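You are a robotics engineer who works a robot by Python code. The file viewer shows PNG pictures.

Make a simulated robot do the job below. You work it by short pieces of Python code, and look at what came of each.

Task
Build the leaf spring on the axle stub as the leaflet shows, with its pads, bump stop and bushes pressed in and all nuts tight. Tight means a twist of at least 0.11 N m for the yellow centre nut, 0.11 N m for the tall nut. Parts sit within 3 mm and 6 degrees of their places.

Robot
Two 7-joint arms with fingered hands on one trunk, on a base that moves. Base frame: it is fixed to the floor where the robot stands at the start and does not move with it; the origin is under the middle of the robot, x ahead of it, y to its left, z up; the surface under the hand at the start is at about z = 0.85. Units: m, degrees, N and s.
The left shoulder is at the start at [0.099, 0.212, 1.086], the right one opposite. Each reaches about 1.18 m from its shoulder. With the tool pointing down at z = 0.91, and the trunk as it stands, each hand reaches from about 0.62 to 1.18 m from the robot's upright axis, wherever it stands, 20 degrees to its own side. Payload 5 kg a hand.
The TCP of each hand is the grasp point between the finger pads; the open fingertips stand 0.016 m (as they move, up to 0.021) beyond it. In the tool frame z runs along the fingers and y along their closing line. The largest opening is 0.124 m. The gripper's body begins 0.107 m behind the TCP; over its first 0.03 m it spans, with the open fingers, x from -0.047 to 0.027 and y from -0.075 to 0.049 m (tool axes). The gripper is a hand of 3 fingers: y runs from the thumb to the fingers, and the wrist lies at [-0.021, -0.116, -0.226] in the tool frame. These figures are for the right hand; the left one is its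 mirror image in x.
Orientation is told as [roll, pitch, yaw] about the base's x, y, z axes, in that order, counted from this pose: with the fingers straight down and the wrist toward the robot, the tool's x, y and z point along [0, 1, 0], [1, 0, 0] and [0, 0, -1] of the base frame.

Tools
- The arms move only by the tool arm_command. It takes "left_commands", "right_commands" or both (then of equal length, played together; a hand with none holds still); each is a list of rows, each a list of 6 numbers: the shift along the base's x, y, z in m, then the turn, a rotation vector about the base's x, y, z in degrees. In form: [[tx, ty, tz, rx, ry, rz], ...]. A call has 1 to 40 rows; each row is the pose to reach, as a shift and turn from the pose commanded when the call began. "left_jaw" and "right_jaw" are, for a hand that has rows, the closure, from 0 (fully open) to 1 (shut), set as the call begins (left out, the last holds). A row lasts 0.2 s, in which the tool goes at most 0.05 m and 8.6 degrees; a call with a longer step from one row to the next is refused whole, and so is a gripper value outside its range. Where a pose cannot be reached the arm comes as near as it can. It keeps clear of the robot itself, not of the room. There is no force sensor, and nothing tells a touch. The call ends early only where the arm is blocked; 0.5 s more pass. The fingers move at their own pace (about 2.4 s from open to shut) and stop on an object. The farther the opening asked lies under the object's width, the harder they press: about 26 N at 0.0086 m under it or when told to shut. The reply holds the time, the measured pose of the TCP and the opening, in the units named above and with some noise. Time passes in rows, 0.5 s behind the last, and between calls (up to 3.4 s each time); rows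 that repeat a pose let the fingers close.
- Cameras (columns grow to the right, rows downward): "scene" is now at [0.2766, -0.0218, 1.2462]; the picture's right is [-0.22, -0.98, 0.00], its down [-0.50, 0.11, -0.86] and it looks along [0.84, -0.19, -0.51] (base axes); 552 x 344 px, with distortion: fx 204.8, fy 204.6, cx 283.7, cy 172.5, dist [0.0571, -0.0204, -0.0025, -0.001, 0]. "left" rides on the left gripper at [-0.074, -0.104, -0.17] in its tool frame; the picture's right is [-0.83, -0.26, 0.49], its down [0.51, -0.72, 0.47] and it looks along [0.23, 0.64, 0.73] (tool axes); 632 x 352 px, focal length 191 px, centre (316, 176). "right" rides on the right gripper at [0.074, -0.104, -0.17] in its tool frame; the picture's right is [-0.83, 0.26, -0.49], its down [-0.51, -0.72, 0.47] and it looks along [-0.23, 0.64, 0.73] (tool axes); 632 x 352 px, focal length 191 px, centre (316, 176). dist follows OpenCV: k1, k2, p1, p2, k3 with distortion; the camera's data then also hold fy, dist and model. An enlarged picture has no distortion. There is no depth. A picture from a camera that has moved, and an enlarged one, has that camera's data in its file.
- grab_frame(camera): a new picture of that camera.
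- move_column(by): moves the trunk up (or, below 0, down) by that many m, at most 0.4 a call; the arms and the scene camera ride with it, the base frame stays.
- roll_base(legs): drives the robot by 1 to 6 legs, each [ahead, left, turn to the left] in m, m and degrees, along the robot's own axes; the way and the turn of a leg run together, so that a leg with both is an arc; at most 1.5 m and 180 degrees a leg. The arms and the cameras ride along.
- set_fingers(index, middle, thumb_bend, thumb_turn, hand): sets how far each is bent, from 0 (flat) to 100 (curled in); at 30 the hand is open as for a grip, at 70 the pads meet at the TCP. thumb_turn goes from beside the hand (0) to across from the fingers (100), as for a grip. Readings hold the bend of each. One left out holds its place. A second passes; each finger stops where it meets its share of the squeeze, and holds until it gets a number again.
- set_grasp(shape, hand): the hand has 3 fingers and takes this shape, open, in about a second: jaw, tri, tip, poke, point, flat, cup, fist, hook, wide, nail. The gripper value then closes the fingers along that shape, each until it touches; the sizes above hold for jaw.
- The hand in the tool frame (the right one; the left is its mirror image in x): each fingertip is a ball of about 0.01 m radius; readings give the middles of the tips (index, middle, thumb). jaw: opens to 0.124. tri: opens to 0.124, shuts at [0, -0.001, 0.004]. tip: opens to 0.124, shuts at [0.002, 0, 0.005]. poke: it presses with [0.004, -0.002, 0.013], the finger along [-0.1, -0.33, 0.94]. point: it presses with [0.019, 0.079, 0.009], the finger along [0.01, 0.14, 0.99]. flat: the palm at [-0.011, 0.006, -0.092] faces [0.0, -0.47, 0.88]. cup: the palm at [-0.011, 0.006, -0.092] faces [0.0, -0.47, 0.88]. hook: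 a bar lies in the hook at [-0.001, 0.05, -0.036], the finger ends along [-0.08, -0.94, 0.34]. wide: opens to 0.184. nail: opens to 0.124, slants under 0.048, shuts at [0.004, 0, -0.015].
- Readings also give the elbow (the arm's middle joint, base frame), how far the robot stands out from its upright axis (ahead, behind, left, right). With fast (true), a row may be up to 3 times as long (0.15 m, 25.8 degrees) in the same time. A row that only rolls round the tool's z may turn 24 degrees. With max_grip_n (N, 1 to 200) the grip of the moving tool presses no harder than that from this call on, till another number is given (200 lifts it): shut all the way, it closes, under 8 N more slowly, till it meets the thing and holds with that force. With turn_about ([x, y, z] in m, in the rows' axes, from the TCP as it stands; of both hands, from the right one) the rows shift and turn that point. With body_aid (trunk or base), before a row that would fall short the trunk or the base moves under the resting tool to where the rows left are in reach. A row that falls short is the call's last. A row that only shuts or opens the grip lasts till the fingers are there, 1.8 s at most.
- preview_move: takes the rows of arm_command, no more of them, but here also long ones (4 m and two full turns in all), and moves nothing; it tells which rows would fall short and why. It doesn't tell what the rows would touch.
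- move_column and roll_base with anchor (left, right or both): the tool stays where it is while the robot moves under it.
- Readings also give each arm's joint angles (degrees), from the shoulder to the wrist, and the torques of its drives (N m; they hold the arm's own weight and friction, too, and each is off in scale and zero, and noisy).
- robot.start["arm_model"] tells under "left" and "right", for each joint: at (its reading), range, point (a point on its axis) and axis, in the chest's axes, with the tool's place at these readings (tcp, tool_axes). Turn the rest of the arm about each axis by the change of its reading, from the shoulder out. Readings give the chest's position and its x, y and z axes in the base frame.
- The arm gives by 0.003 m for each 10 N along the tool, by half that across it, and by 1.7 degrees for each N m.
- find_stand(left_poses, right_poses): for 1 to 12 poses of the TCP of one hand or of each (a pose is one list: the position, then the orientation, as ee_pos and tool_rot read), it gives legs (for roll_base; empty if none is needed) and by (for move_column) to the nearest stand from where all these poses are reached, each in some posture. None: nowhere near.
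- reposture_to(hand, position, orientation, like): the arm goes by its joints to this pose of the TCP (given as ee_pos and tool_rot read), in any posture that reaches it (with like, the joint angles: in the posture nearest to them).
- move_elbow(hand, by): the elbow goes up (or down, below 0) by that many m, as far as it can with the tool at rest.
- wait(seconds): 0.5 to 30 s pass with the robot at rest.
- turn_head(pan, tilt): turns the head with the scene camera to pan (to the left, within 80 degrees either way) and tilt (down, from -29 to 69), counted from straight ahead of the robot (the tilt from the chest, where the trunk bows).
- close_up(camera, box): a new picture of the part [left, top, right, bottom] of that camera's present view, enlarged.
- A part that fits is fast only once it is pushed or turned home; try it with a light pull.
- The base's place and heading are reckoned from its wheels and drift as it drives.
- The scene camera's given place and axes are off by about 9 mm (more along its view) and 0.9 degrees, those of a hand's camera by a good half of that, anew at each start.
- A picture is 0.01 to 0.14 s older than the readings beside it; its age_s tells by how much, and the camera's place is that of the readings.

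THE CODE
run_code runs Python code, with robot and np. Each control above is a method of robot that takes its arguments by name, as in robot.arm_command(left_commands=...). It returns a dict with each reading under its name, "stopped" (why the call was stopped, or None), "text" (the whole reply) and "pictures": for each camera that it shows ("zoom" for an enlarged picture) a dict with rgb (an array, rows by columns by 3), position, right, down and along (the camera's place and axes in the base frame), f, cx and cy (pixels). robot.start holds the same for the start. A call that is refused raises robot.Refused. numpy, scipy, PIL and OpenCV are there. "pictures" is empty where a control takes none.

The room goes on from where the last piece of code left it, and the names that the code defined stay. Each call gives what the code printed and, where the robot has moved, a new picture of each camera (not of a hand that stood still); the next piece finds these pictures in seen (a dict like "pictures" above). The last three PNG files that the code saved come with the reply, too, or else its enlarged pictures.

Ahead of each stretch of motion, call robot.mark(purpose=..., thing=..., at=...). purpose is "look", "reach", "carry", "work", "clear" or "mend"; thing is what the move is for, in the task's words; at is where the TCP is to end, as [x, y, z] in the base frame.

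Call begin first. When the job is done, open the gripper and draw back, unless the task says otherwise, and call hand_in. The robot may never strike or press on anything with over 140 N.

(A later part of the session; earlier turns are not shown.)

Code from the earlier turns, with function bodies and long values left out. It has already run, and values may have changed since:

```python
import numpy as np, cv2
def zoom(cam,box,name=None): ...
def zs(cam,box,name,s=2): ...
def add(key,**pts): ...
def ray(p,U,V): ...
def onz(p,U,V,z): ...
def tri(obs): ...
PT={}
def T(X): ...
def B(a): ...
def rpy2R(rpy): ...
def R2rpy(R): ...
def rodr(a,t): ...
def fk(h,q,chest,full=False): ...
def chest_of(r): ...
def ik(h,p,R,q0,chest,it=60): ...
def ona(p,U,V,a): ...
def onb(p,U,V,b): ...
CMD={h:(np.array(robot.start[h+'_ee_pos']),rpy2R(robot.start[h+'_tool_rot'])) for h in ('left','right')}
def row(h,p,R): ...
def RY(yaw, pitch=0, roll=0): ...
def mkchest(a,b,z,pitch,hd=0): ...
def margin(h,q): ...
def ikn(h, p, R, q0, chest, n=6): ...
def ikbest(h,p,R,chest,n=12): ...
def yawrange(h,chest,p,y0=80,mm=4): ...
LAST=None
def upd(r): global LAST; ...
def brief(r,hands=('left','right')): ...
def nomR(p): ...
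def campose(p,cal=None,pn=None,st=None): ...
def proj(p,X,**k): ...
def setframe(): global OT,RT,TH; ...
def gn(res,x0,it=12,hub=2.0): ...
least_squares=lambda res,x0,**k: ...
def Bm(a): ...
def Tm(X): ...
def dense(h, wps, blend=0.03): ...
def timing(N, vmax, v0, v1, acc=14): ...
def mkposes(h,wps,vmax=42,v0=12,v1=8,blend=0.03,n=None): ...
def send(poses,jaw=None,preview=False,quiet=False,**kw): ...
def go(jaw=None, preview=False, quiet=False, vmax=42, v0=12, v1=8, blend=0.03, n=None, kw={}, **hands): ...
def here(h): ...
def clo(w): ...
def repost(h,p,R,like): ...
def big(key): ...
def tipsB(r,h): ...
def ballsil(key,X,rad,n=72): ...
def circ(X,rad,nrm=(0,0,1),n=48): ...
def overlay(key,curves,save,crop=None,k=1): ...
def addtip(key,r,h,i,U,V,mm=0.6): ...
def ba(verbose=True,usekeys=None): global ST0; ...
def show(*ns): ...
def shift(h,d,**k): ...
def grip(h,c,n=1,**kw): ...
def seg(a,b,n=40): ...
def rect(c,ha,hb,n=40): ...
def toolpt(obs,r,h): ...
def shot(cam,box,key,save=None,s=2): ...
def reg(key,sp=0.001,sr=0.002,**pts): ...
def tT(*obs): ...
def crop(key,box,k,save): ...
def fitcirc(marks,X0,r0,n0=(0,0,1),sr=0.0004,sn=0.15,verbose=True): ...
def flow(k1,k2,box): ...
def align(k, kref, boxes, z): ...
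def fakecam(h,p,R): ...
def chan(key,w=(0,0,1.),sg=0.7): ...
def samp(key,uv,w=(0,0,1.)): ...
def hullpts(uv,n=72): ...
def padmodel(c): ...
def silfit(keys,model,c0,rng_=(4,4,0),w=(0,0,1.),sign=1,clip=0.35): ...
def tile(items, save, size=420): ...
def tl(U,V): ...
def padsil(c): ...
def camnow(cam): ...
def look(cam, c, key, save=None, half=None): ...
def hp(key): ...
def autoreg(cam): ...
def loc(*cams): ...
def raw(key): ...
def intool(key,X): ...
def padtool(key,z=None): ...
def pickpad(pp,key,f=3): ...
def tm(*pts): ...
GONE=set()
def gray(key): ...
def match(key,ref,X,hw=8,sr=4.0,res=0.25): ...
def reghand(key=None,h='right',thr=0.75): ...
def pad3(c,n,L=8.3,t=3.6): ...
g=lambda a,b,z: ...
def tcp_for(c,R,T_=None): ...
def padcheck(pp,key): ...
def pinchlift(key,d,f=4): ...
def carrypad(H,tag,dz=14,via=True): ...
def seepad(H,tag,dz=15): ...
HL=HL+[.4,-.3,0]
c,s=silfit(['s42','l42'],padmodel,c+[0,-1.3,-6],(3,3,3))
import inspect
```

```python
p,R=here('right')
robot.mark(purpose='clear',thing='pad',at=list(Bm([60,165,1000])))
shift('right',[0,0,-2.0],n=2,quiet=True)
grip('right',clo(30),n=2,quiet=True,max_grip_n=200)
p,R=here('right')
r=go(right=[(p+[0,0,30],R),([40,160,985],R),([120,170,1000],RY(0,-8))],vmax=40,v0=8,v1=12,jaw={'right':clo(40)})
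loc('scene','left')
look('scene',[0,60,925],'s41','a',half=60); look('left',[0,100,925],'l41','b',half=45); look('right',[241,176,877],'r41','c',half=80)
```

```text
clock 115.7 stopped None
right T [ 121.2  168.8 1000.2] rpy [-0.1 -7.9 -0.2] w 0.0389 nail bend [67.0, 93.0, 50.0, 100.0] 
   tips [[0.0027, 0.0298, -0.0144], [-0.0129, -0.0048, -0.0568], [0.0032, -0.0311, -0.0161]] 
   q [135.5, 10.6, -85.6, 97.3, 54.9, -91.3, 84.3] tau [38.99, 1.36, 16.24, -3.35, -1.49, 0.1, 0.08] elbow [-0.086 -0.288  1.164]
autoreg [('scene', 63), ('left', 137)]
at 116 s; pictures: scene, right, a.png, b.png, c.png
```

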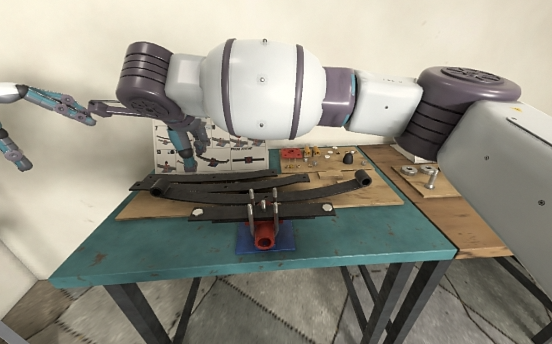

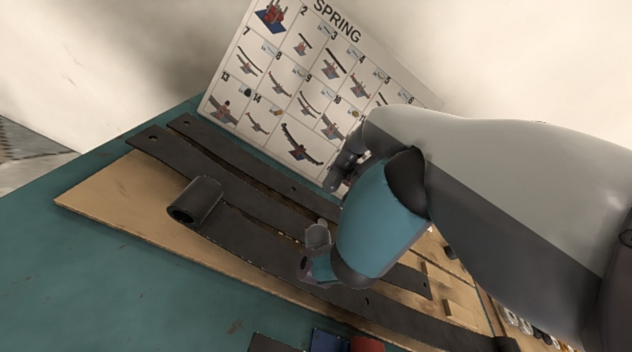

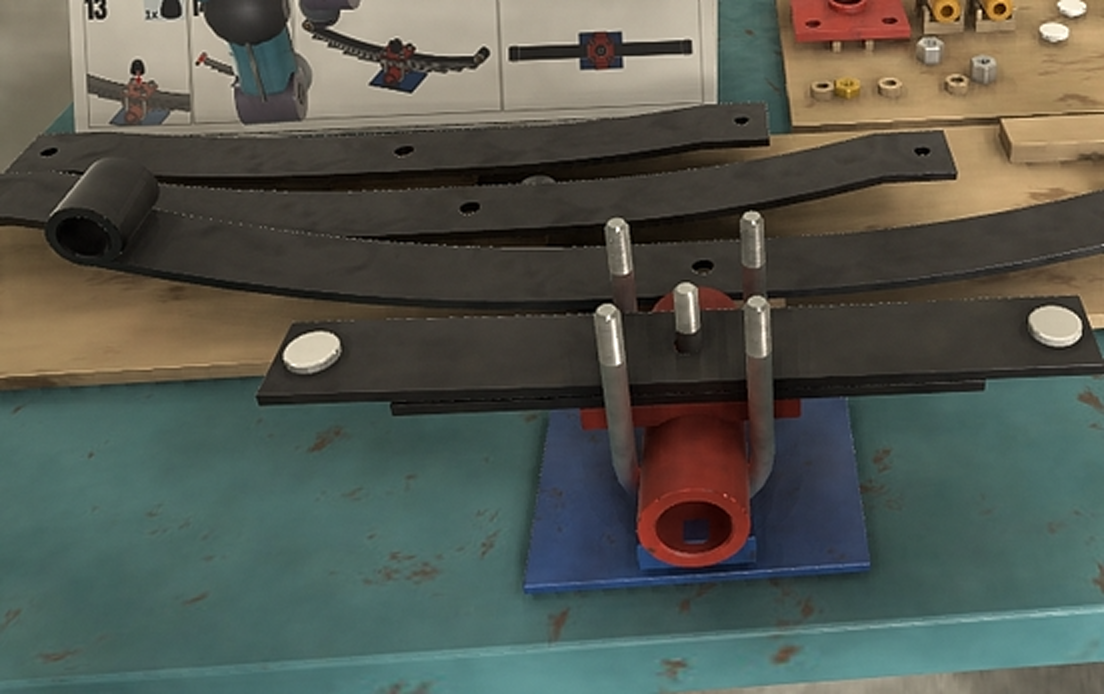

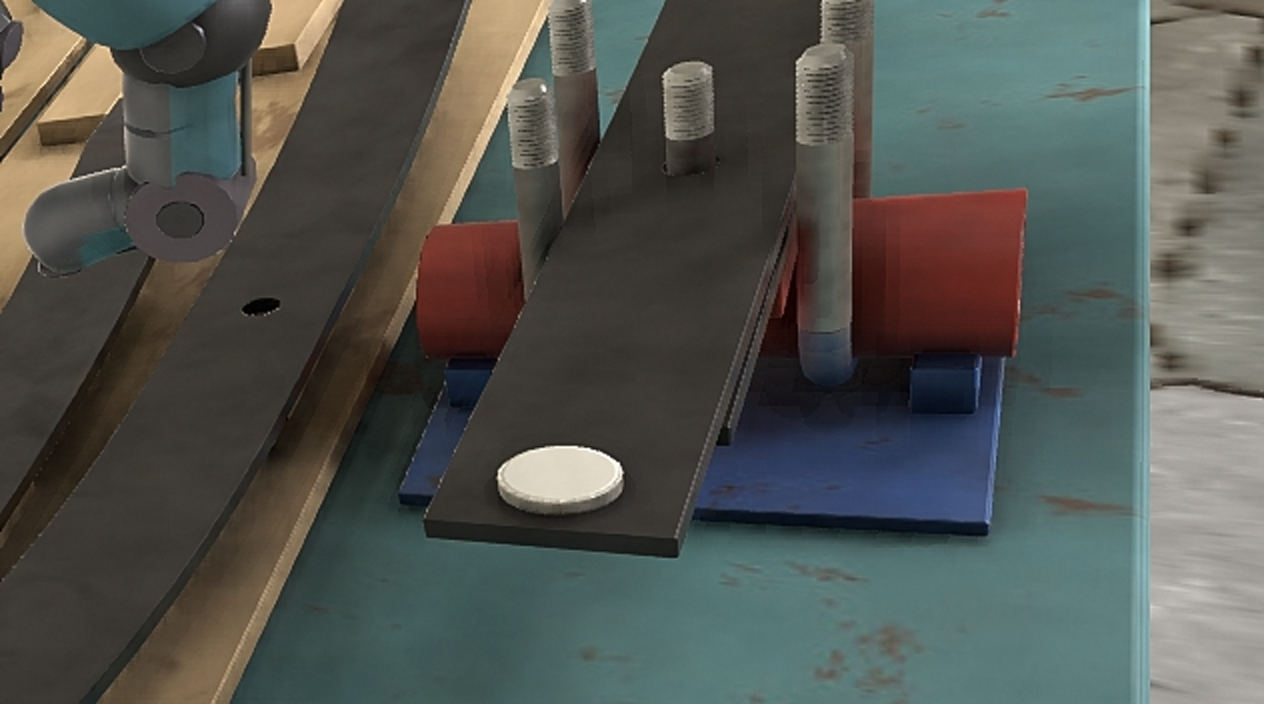

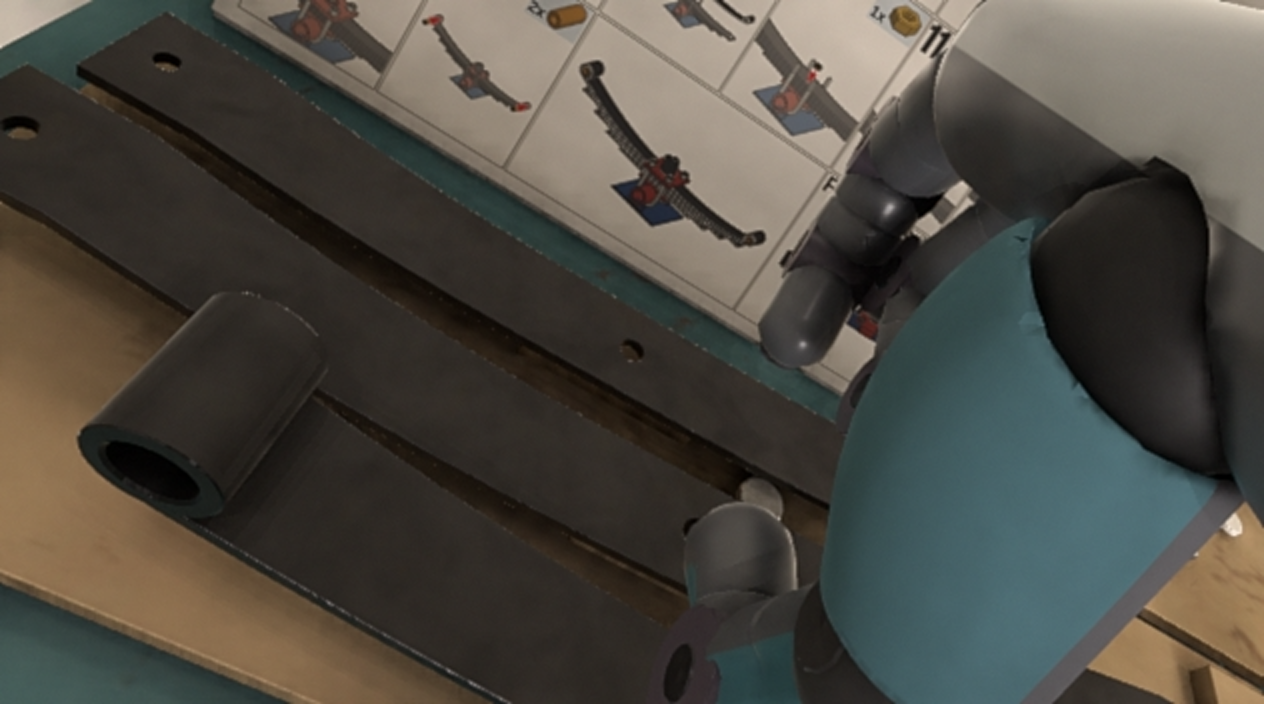

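```python
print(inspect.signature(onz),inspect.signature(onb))
shot('left',[0,0,632,352],'l42')
P=onz('l42',762,322,0.849); print(P)
try:
    print(onb('l42',652,207,P[1]))
except Exception as e: print(e)
robot.mark(purpose='reach',thing='third leaf',at=list(Bm([241,179.6,877.4])))
r=upd(robot.set_grasp(shape='jaw',hand='right'))
r=go(right=[([200,176,975],RY(0,-3)),([238,179.6,925],RY(0,0))],jaw={'right':clo(50)},vmax=25,v0=8,v1=6,n=7)
loc('scene','left')
look('scene',[241,176,900],'s42','a',half=40); look('left',[241,176,910],'l42','b',half=45); look('right',[241,176,877],'r42','c',half=60)
```

```text
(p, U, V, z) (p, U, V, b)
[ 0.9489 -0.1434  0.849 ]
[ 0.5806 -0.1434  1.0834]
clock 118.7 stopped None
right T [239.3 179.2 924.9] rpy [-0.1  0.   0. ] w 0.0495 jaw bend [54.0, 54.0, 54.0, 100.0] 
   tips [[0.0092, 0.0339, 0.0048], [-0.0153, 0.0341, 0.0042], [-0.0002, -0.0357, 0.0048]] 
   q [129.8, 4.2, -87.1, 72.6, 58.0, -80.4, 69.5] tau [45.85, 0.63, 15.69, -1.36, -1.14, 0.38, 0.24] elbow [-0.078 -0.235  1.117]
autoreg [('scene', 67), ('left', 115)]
at 119 s; pictures: scene, right, a.png, b.png, c.png
```

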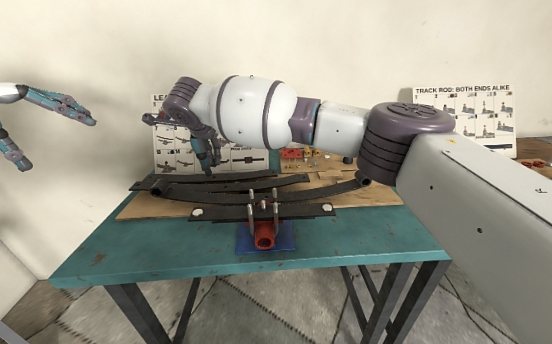

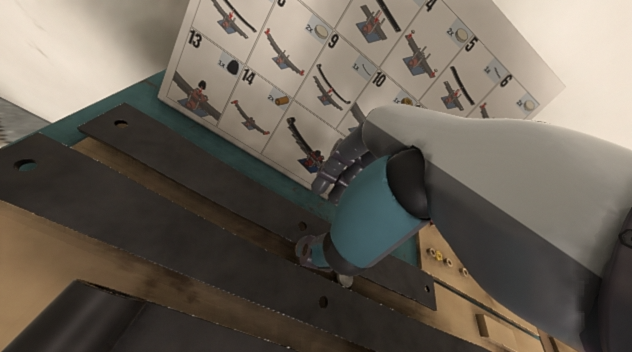

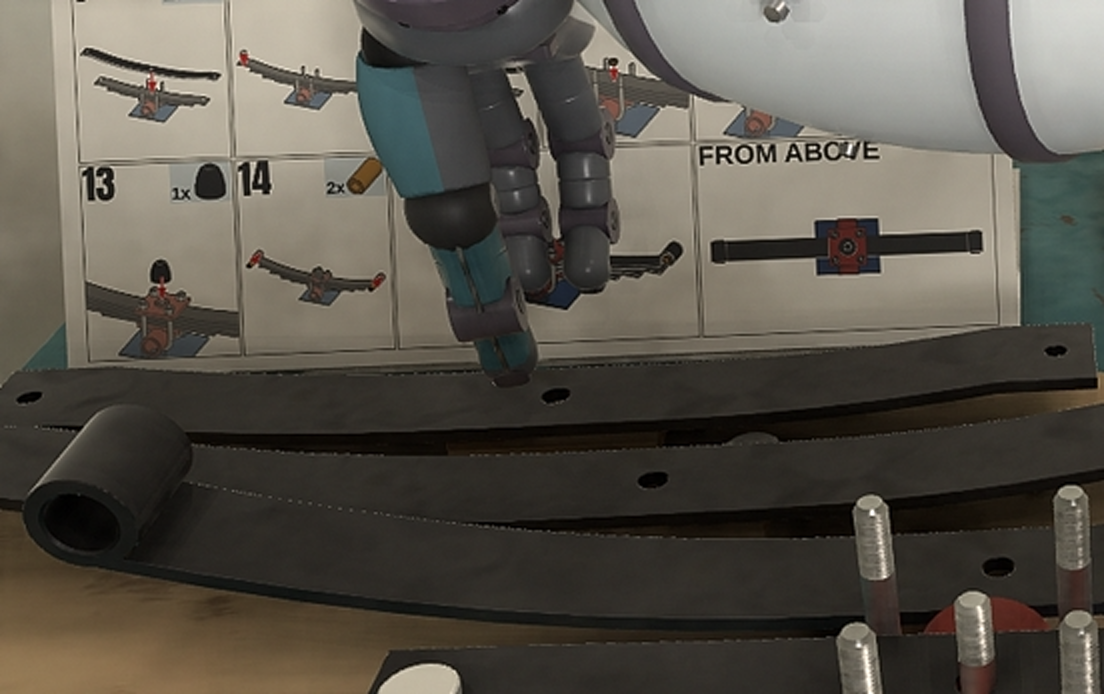

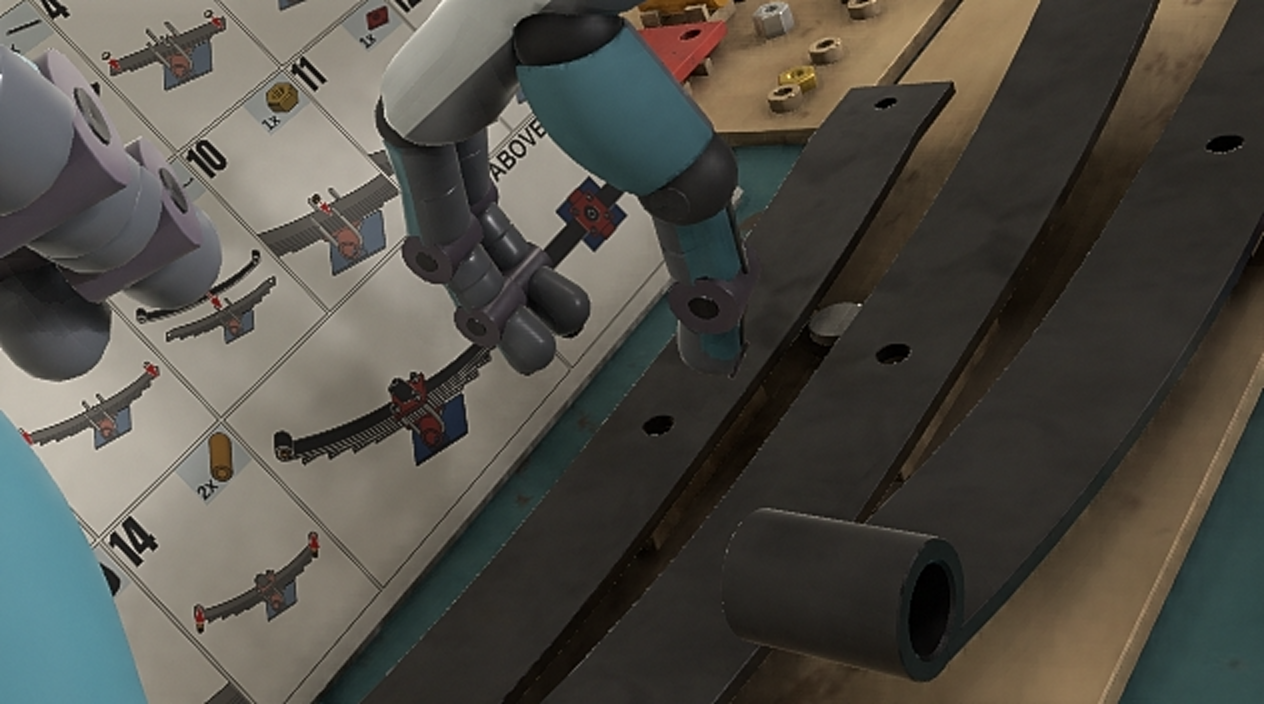

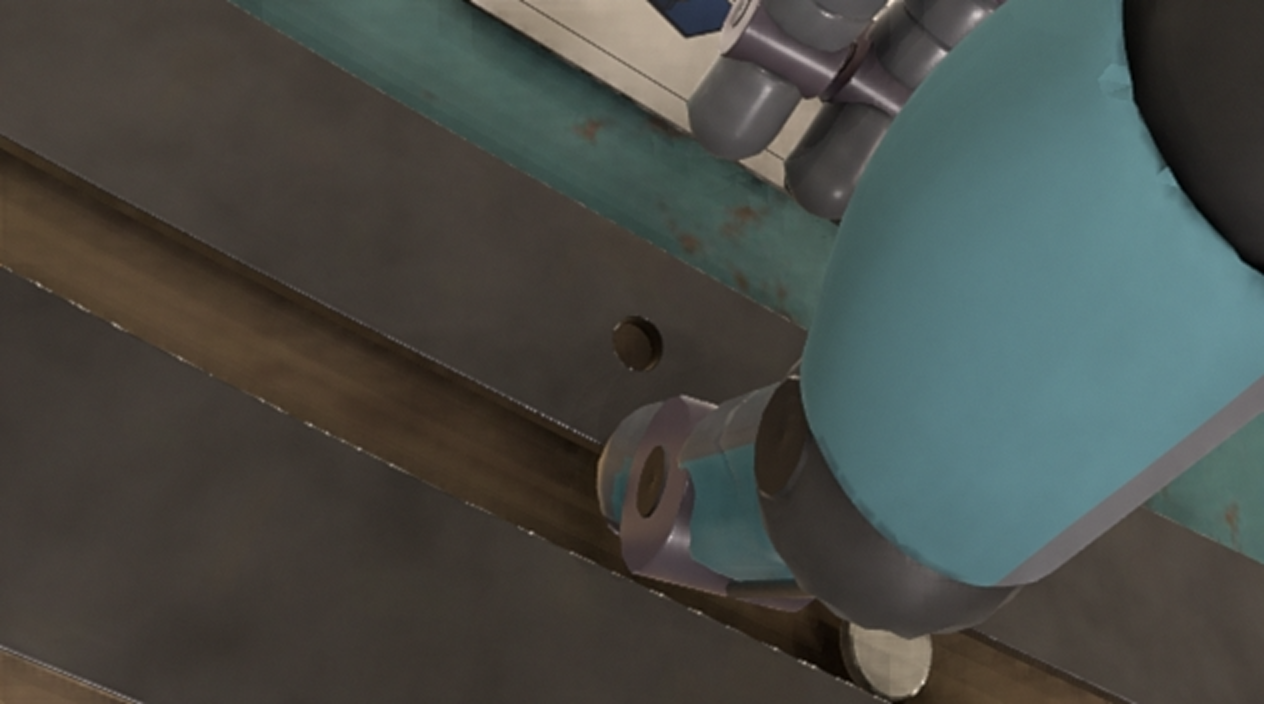

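```python
print(tT(('s42',555,396),('l42',657,425)), tT(('s42',555,396),('l42',657,425),('r42',637,343)))
print('L4c',tT(('s42',652,480),('l42',893,353)))
print('L3 on z from right',Tm(onz('r42',637,343,0.8774)).round(1))
tips=tipsB(LAST,'right'); print([Tm(t).round(1) for t in tips])
th=Tm(tips[2])
vl=np.array([Bm(th+[0,0,z]) for z in np.arange(-50,50,3)])
hl=np.array([Bm(th+[x,0,0]) for x in np.arange(-30,31,3)])
look('left',th,'l42b')
tile([('l42b',th,45,[vl,hl])],'a',size=800)
```

```text
(array([242.2, 176.3, 876.4]), [0.6, 0.6]) (array([242.5, 176. , 876.4]), [0.95, 0.31, 0.69])
L4c (array([176.7, 126.4, 877.1]), [0.45, 0.45])
L3 on z from right [242.5 175.7 877.4]
[array([273.2, 188.4, 920.1]), array([273.4, 163.9, 920.7]), array([203.6, 179. , 920.1])]
at 119 s; pictures: a.png
```

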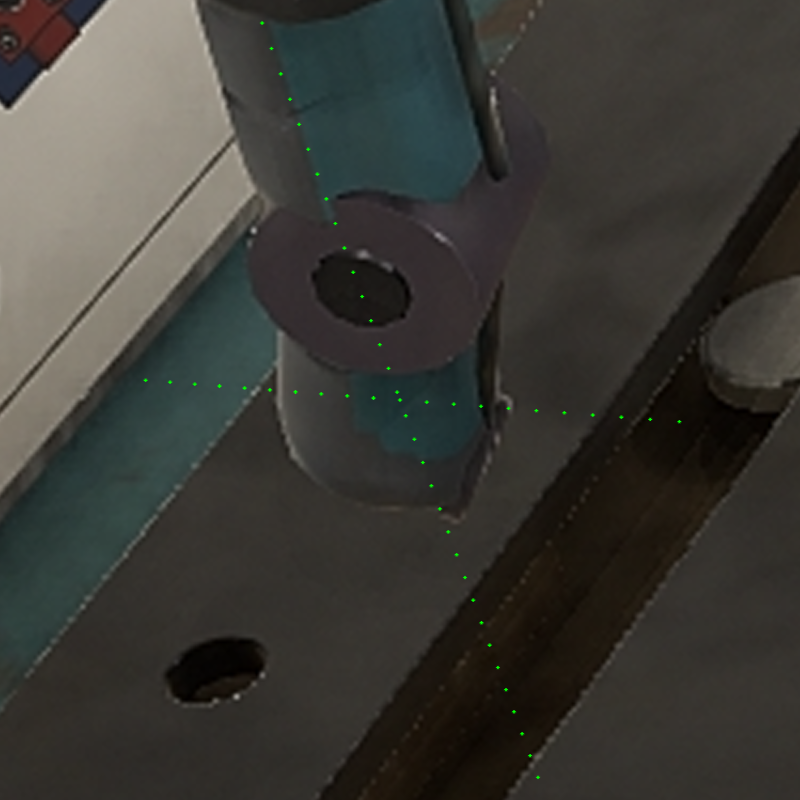

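```python
R=RY(0)
r=go(right=[([243.6,179.8,897],R),([243.6,179.8,878],R)],vmax=16,v0=8,v1=4,blend=0.004,quiet=True)
brief(r,['right'])
loc('scene','left')
look('scene',[241,176,880],'s43','a',half=40); look('left',[241,176,885],'l43','b',half=45); look('right',[241,176,877],'r43','c',half=60)
```

```text
clock 120.0 stopped None
right T [244.2 182.6 878.5] rpy [-0.1  0.   0. ] w 0.0506 jaw bend [54.0, 54.0, 54.0, 100.0] 
   tips [[0.0093, 0.0348, 0.0046], [-0.015, 0.0355, 0.0054], [-0.0002, -0.0357, 0.0048]] 
   q [127.0, 3.9, -88.8, 71.9, 55.7, -77.9, 70.7] tau [44.66, 0.84, 15.07, -0.26, -1.0, 0.36, 0.12] elbow [-0.078 -0.231  1.094]
autoreg [('scene', 49), ('left', 96)]
at 120 s; pictures: scene, right, a.png, b.png, c.png
```

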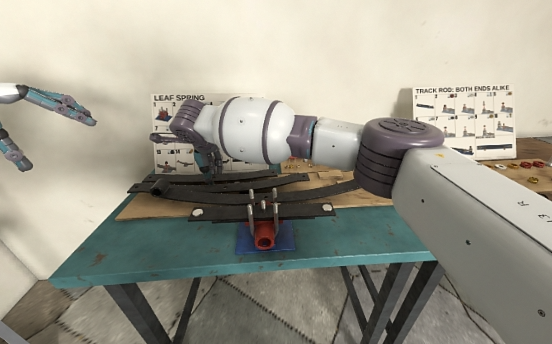

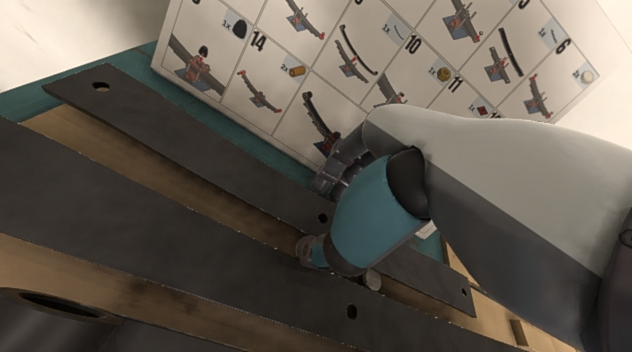

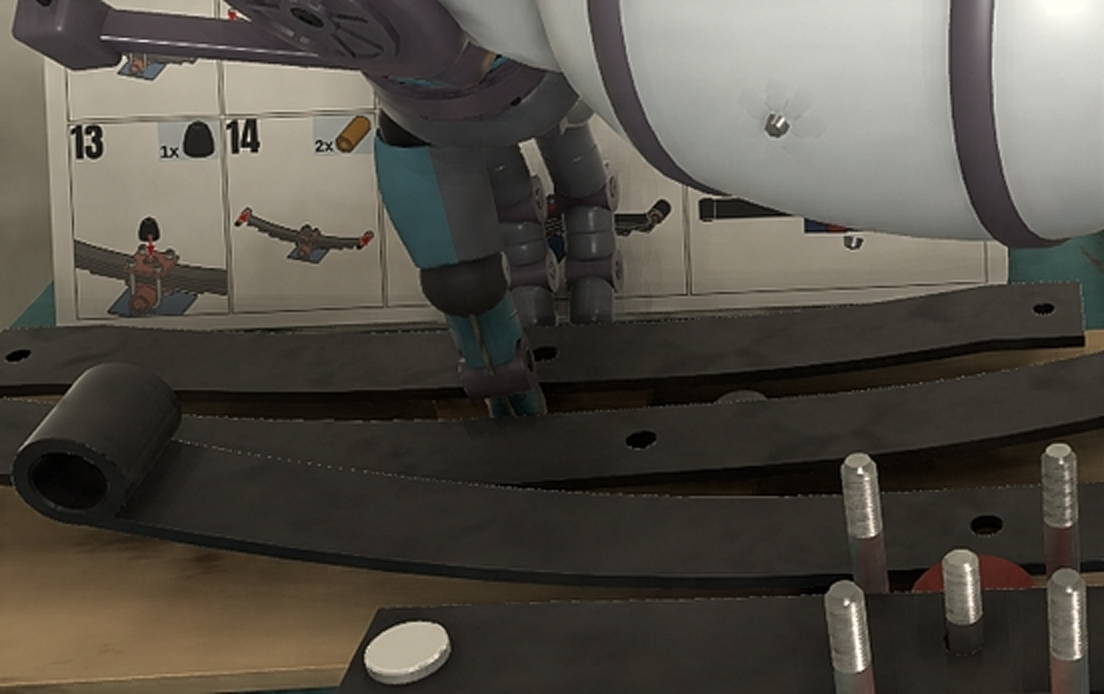

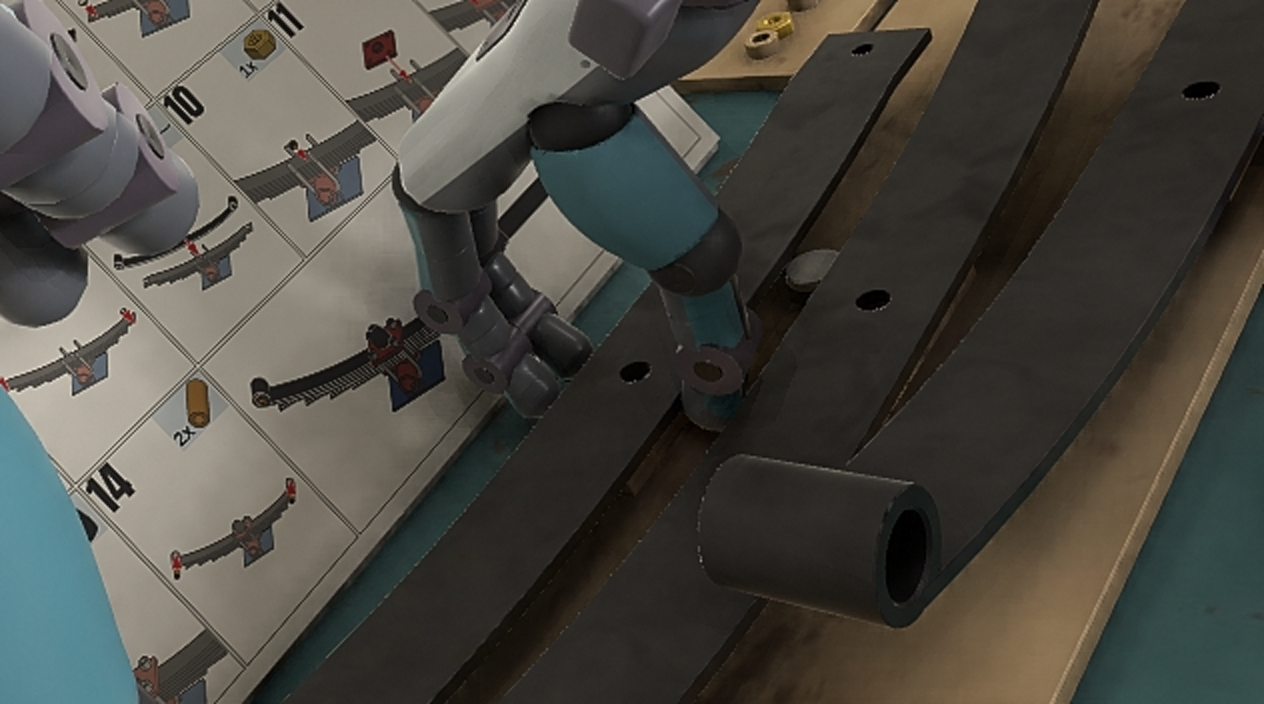

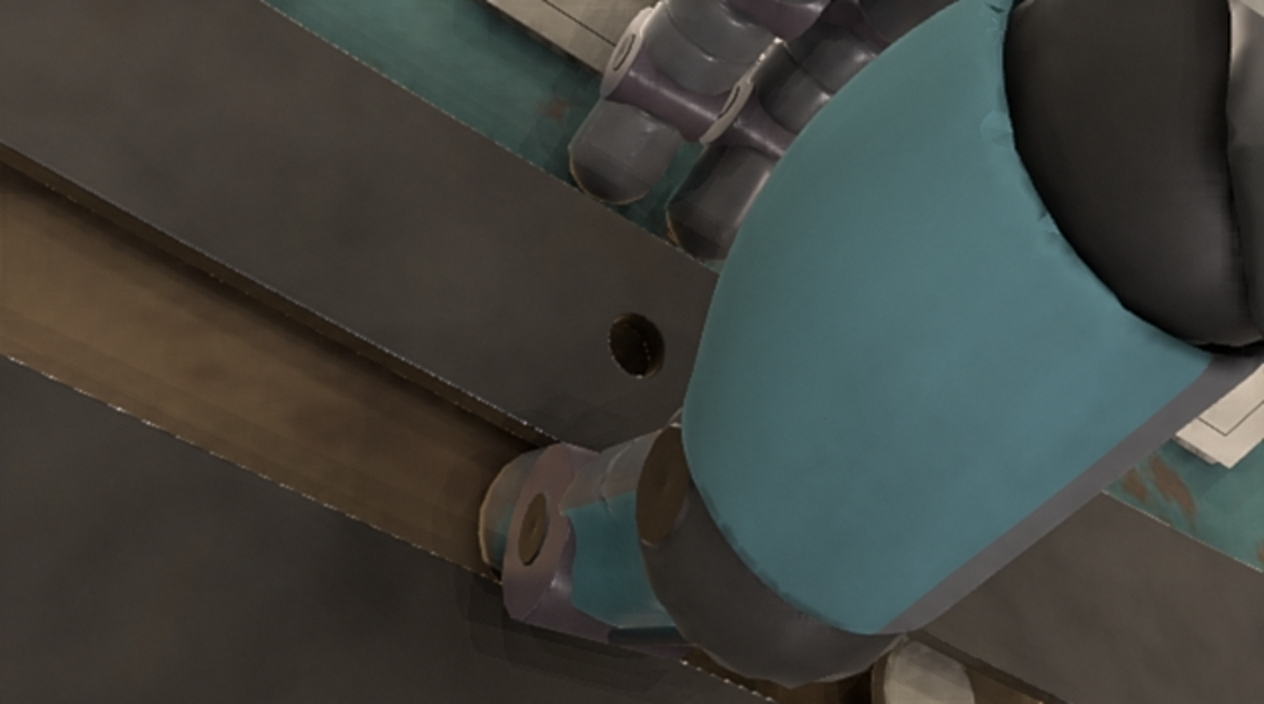

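```python
X=onz('r43',637,345,0.877); print(Tm(X).round(1),intool('r43',X).round(1))
print(tT(('l43',635,372),('r43',637,345)), 'L4c',tT(('s43',641,440),('l43',873,300)))
for i in range(3):
    p=shot('right',[285,170,365,250],'tmp'); print(Tm(p['tcp'][0]).round(1))
```

```text
[243.1 175.7 877. ] [-6.9 -1.2  1.5]
(array([243.8, 174.7, 875.1]), [0.33, 0.33]) L4c (array([175.8, 126.1, 876.7]), [0.37, 0.37])
[244.2 182.6 878.5]
[244.2 182.6 878.5]
[244.2 182.6 878.5]
at 120 s; pictures: 401_zoom.png, 402_zoom.png, 403_zoom.png
```

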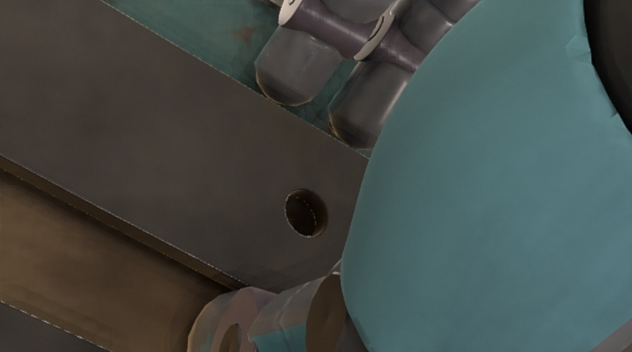

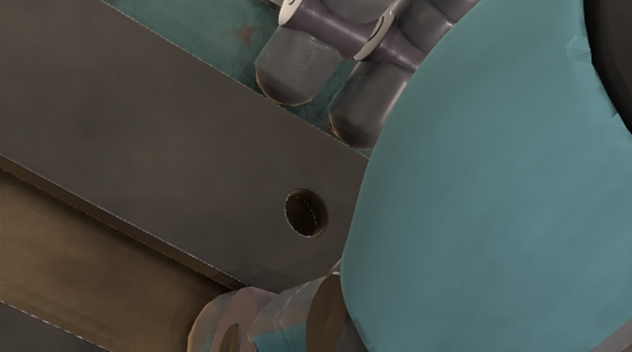

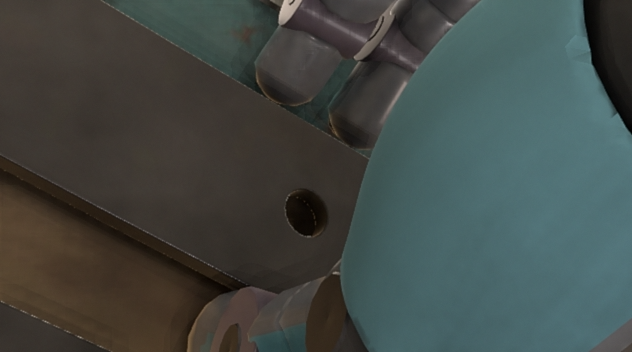

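```python
shift('right',[-0.6,-4,-1.0],n=1,quiet=True)
grip('right',1.0,n=3,max_grip_n=200)
robot.mark(purpose='carry',thing='third leaf',at=list(Bm([0,2,930])))
shift('right',[0,0,30],vmax=12,v0=4,v1=8)
loc('scene','left')
look('scene',[241,176,905],'s44','a',half=45); look('left',[241,176,905],'l44','b',half=70); look('right',[241,176,905],'r44','c',half=60)
```

```text
clock 122.8 stopped None
right T [243.6 176.4 874.8] rpy [-0.1  0.   0. ] w 0.0368 jaw bend [60.0, 59.0, 57.0, 100.0] 
   tips [[0.0088, 0.0254, 0.0051], [-0.0152, 0.0273, 0.0057], [0.0008, -0.0321, 0.0043]] 
   q [126.8, 4.5, -88.8, 72.6, 55.5, -77.8, 70.8] tau [49.15, -0.22, 17.7, -1.46, -1.5, 0.56, 0.07] elbow [-0.075 -0.236  1.093]
clock 124.1 stopped None
right T [244.3 176.  907.8] rpy [-0.1 -0.1  0. ] w 0.0359 jaw bend [59.0, 59.0, 57.0, 100.0] 
   tips [[0.0088, 0.0254, 0.0051], [-0.0152, 0.0273, 0.0057], [0.0013, -0.0332, 0.004]] 
   q [128.3, 4.5, -87.5, 72.4, 56.7, -79.3, 69.6] tau [51.62, 0.94, 19.42, -0.72, -1.84, 0.99, 0.18] elbow [-0.079 -0.238  1.109]
autoreg [('scene', 78), ('left', 99)]
at 124 s; pictures: scene, right, a.png, b.png, c.png
```

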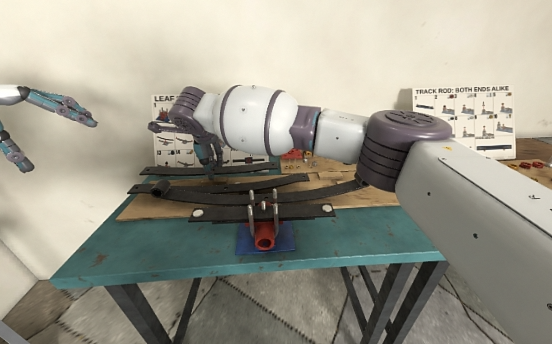

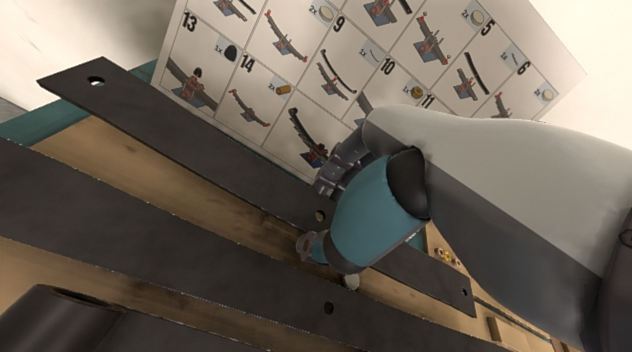

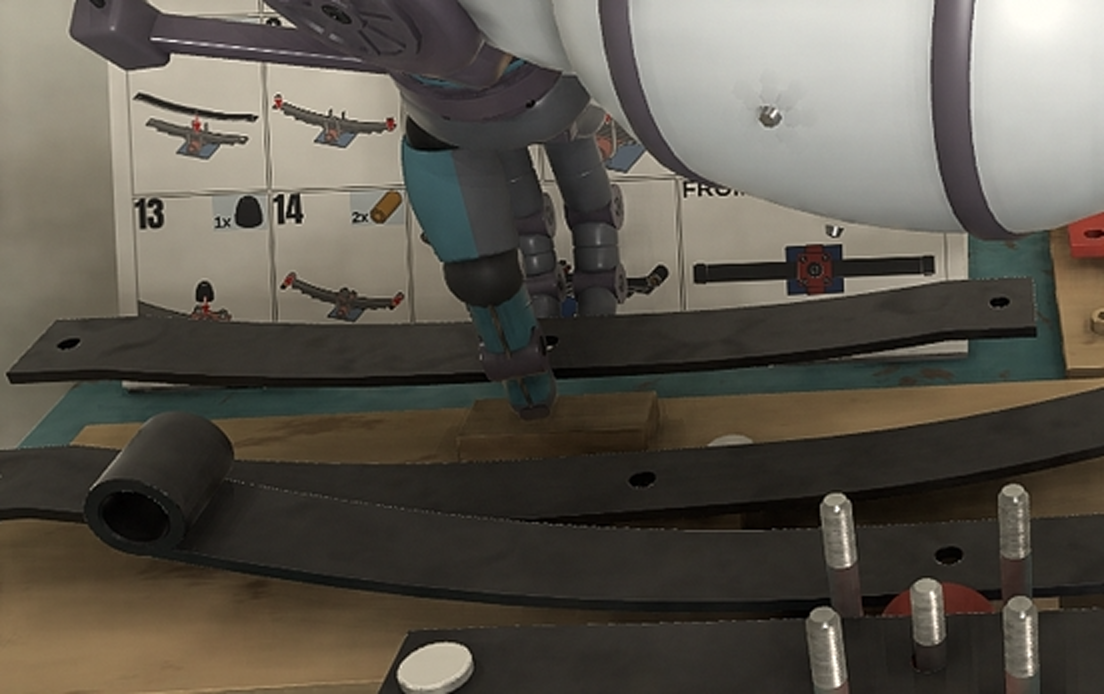

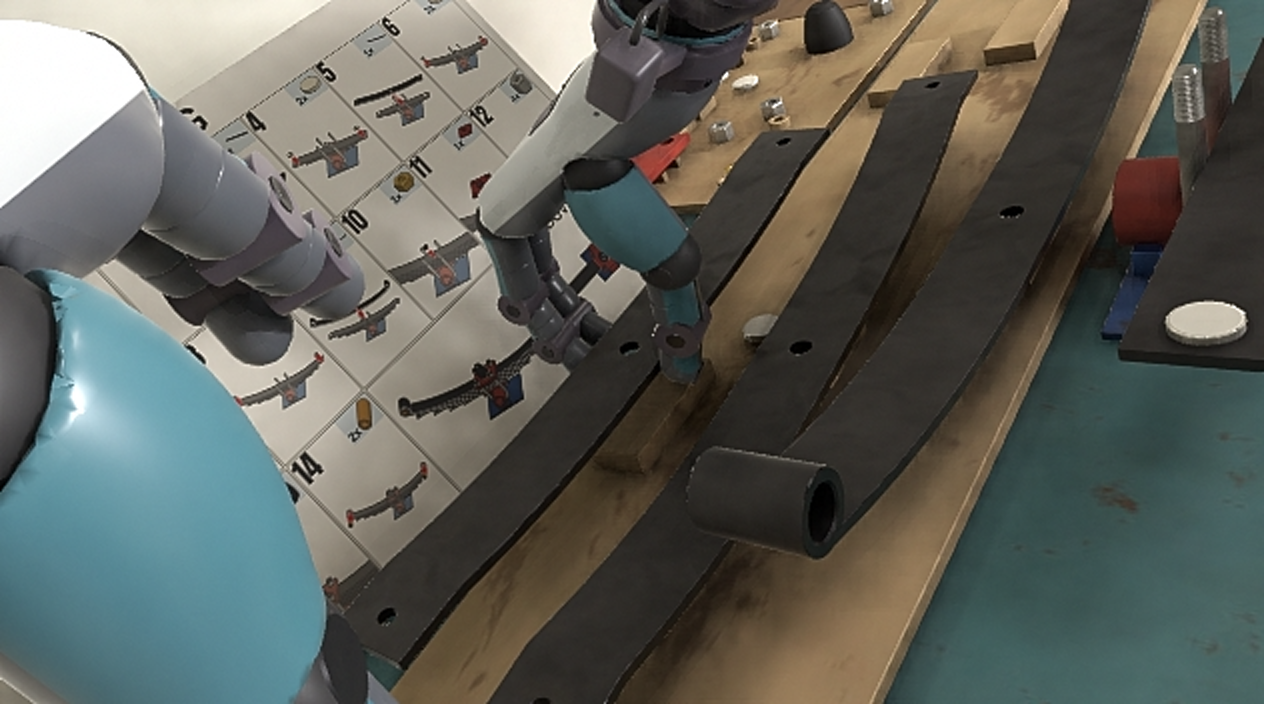

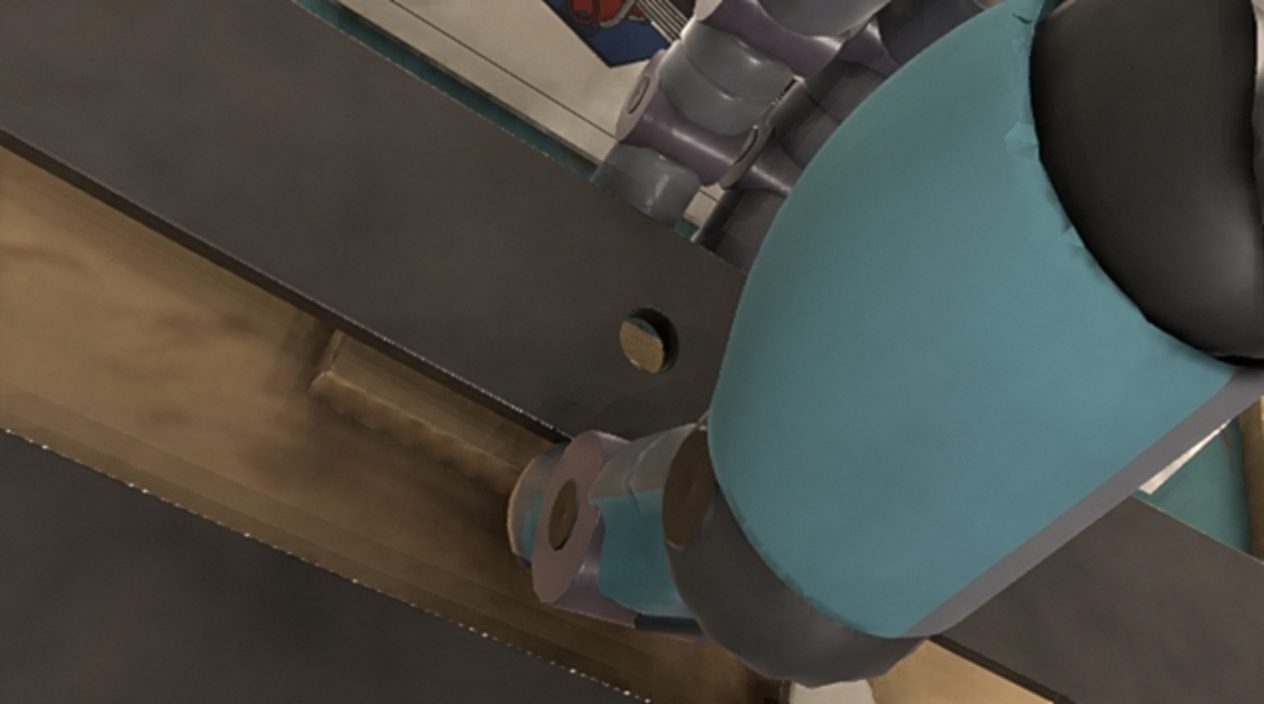

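```python
A=tT(('s44',68,343),('l44',386,616)); Bq=tT(('s44',999,301),('l44',783,142)); C=tT(('l44',629,347),('r44',649,341)); print(A,Bq,C)
print('corners left', tT(('s44',8,374),('l44',400,664)), tT(('s44',58,320),('l44',338,607)))
print('corners right', tT(('s44',1036,327),('l44',828,129)), tT(('s44',1031,279),('l44',764,130)))
print(here('right')[0])
```

```text
(array([243.7, 379. , 917.5]), [0.5, 0.5]) (array([240.6, -28.1, 919.7]), [0.19, 0.19]) (array([242.5, 175.3, 908.9]), [0.18, 0.18])
corners left (array([222.1, 394.4, 915.2]), [0.21, 0.21]) (array([260.6, 388.6, 923.2]), [3.31, 3.31])
corners right (array([218.3, -43.7, 918. ]), [0.19, 0.19]) (array([259.4, -43.6, 921.2]), [0.55, 0.55])
[243.  175.8 907. ]
at 124 s; pictures: none, as the robot has not moved
```

```python
R=RY(0.4,4)
w=[([238,170,965],RY(0.1,1)),([170,110,1000],RY(0.3,3)),([20,12,1000],R),([0.6,0.5,977],R)]
r=go(right=w,vmax=34,v0=10,v1=5,blend=0.03)
loc('scene','left')
look('scene',[0,0,970],'s45','a',half=62); look('left',[0,0,965],'l45','b',half=66); look('right',[0,0,975],'r45','c',half=40)
```

```text
clock 127.3 stopped None
right T [  1.    1.6 978.8] rpy [0.  3.6 0.7] w 0.0113 jaw bend [71.0, 70.0, 65.0, 100.0] 
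   tips [[0.0083, 0.0071, 0.0028], [-0.015, 0.0119, 0.004], [-0.0007, -0.0138, 0.0024]] 
   q [132.6, 32.0, -80.4, 121.2, 67.9, -96.2, 84.7] tau [38.04, -0.3, 17.1, -2.25, -0.82, 0.09, 0.27] elbow [-0.136 -0.456  1.14 ]
autoreg [('scene', 66), ('left', 131)]
at 127 s; pictures: scene, right, a.png, b.png, c.png
```

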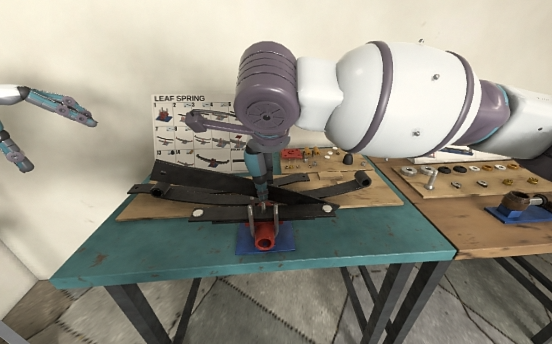

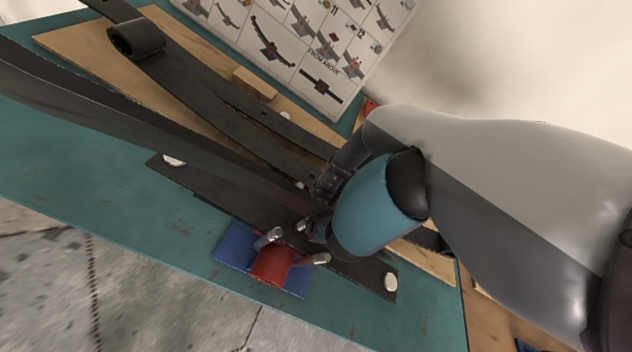

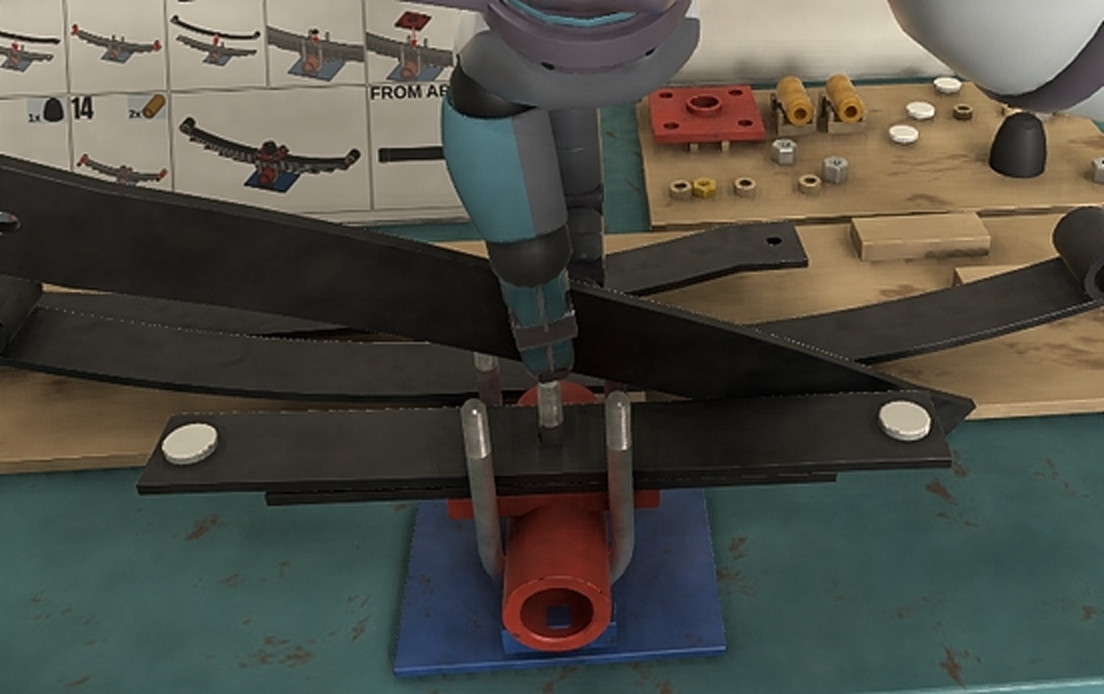

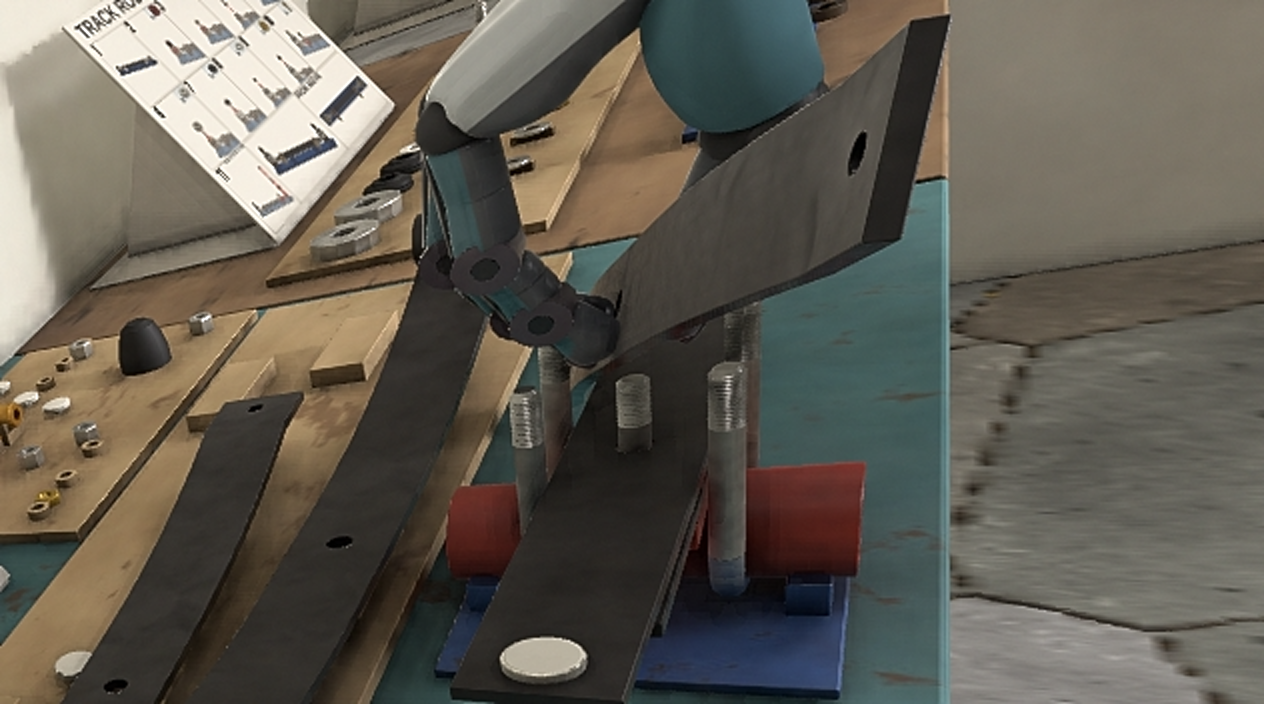

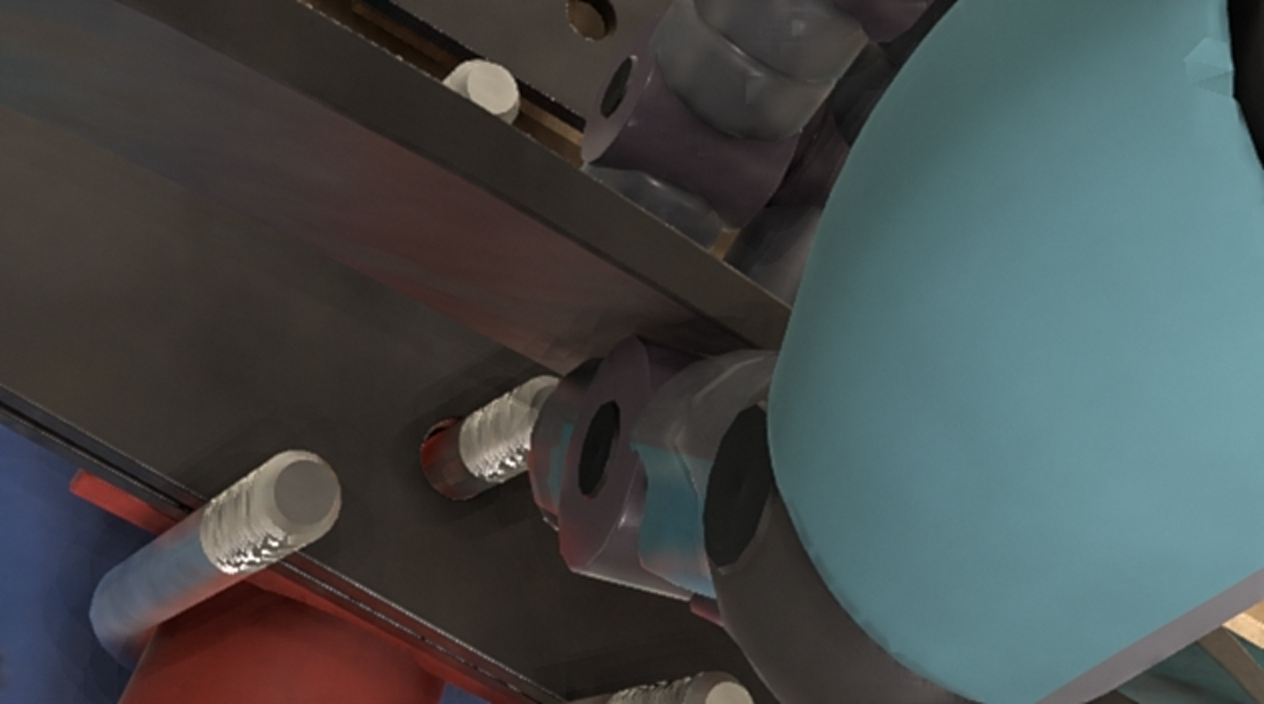

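```python
look('scene',[0,0,970],'s46','a',half=85); look('scene',[30,-190,910],'s46b','b'); look('left',[30,-120,920],'l46b','c')
shot('right',[0,0,632,352],'r46')
```

```text
at 127 s; pictures: a.png, b.png, c.png
```

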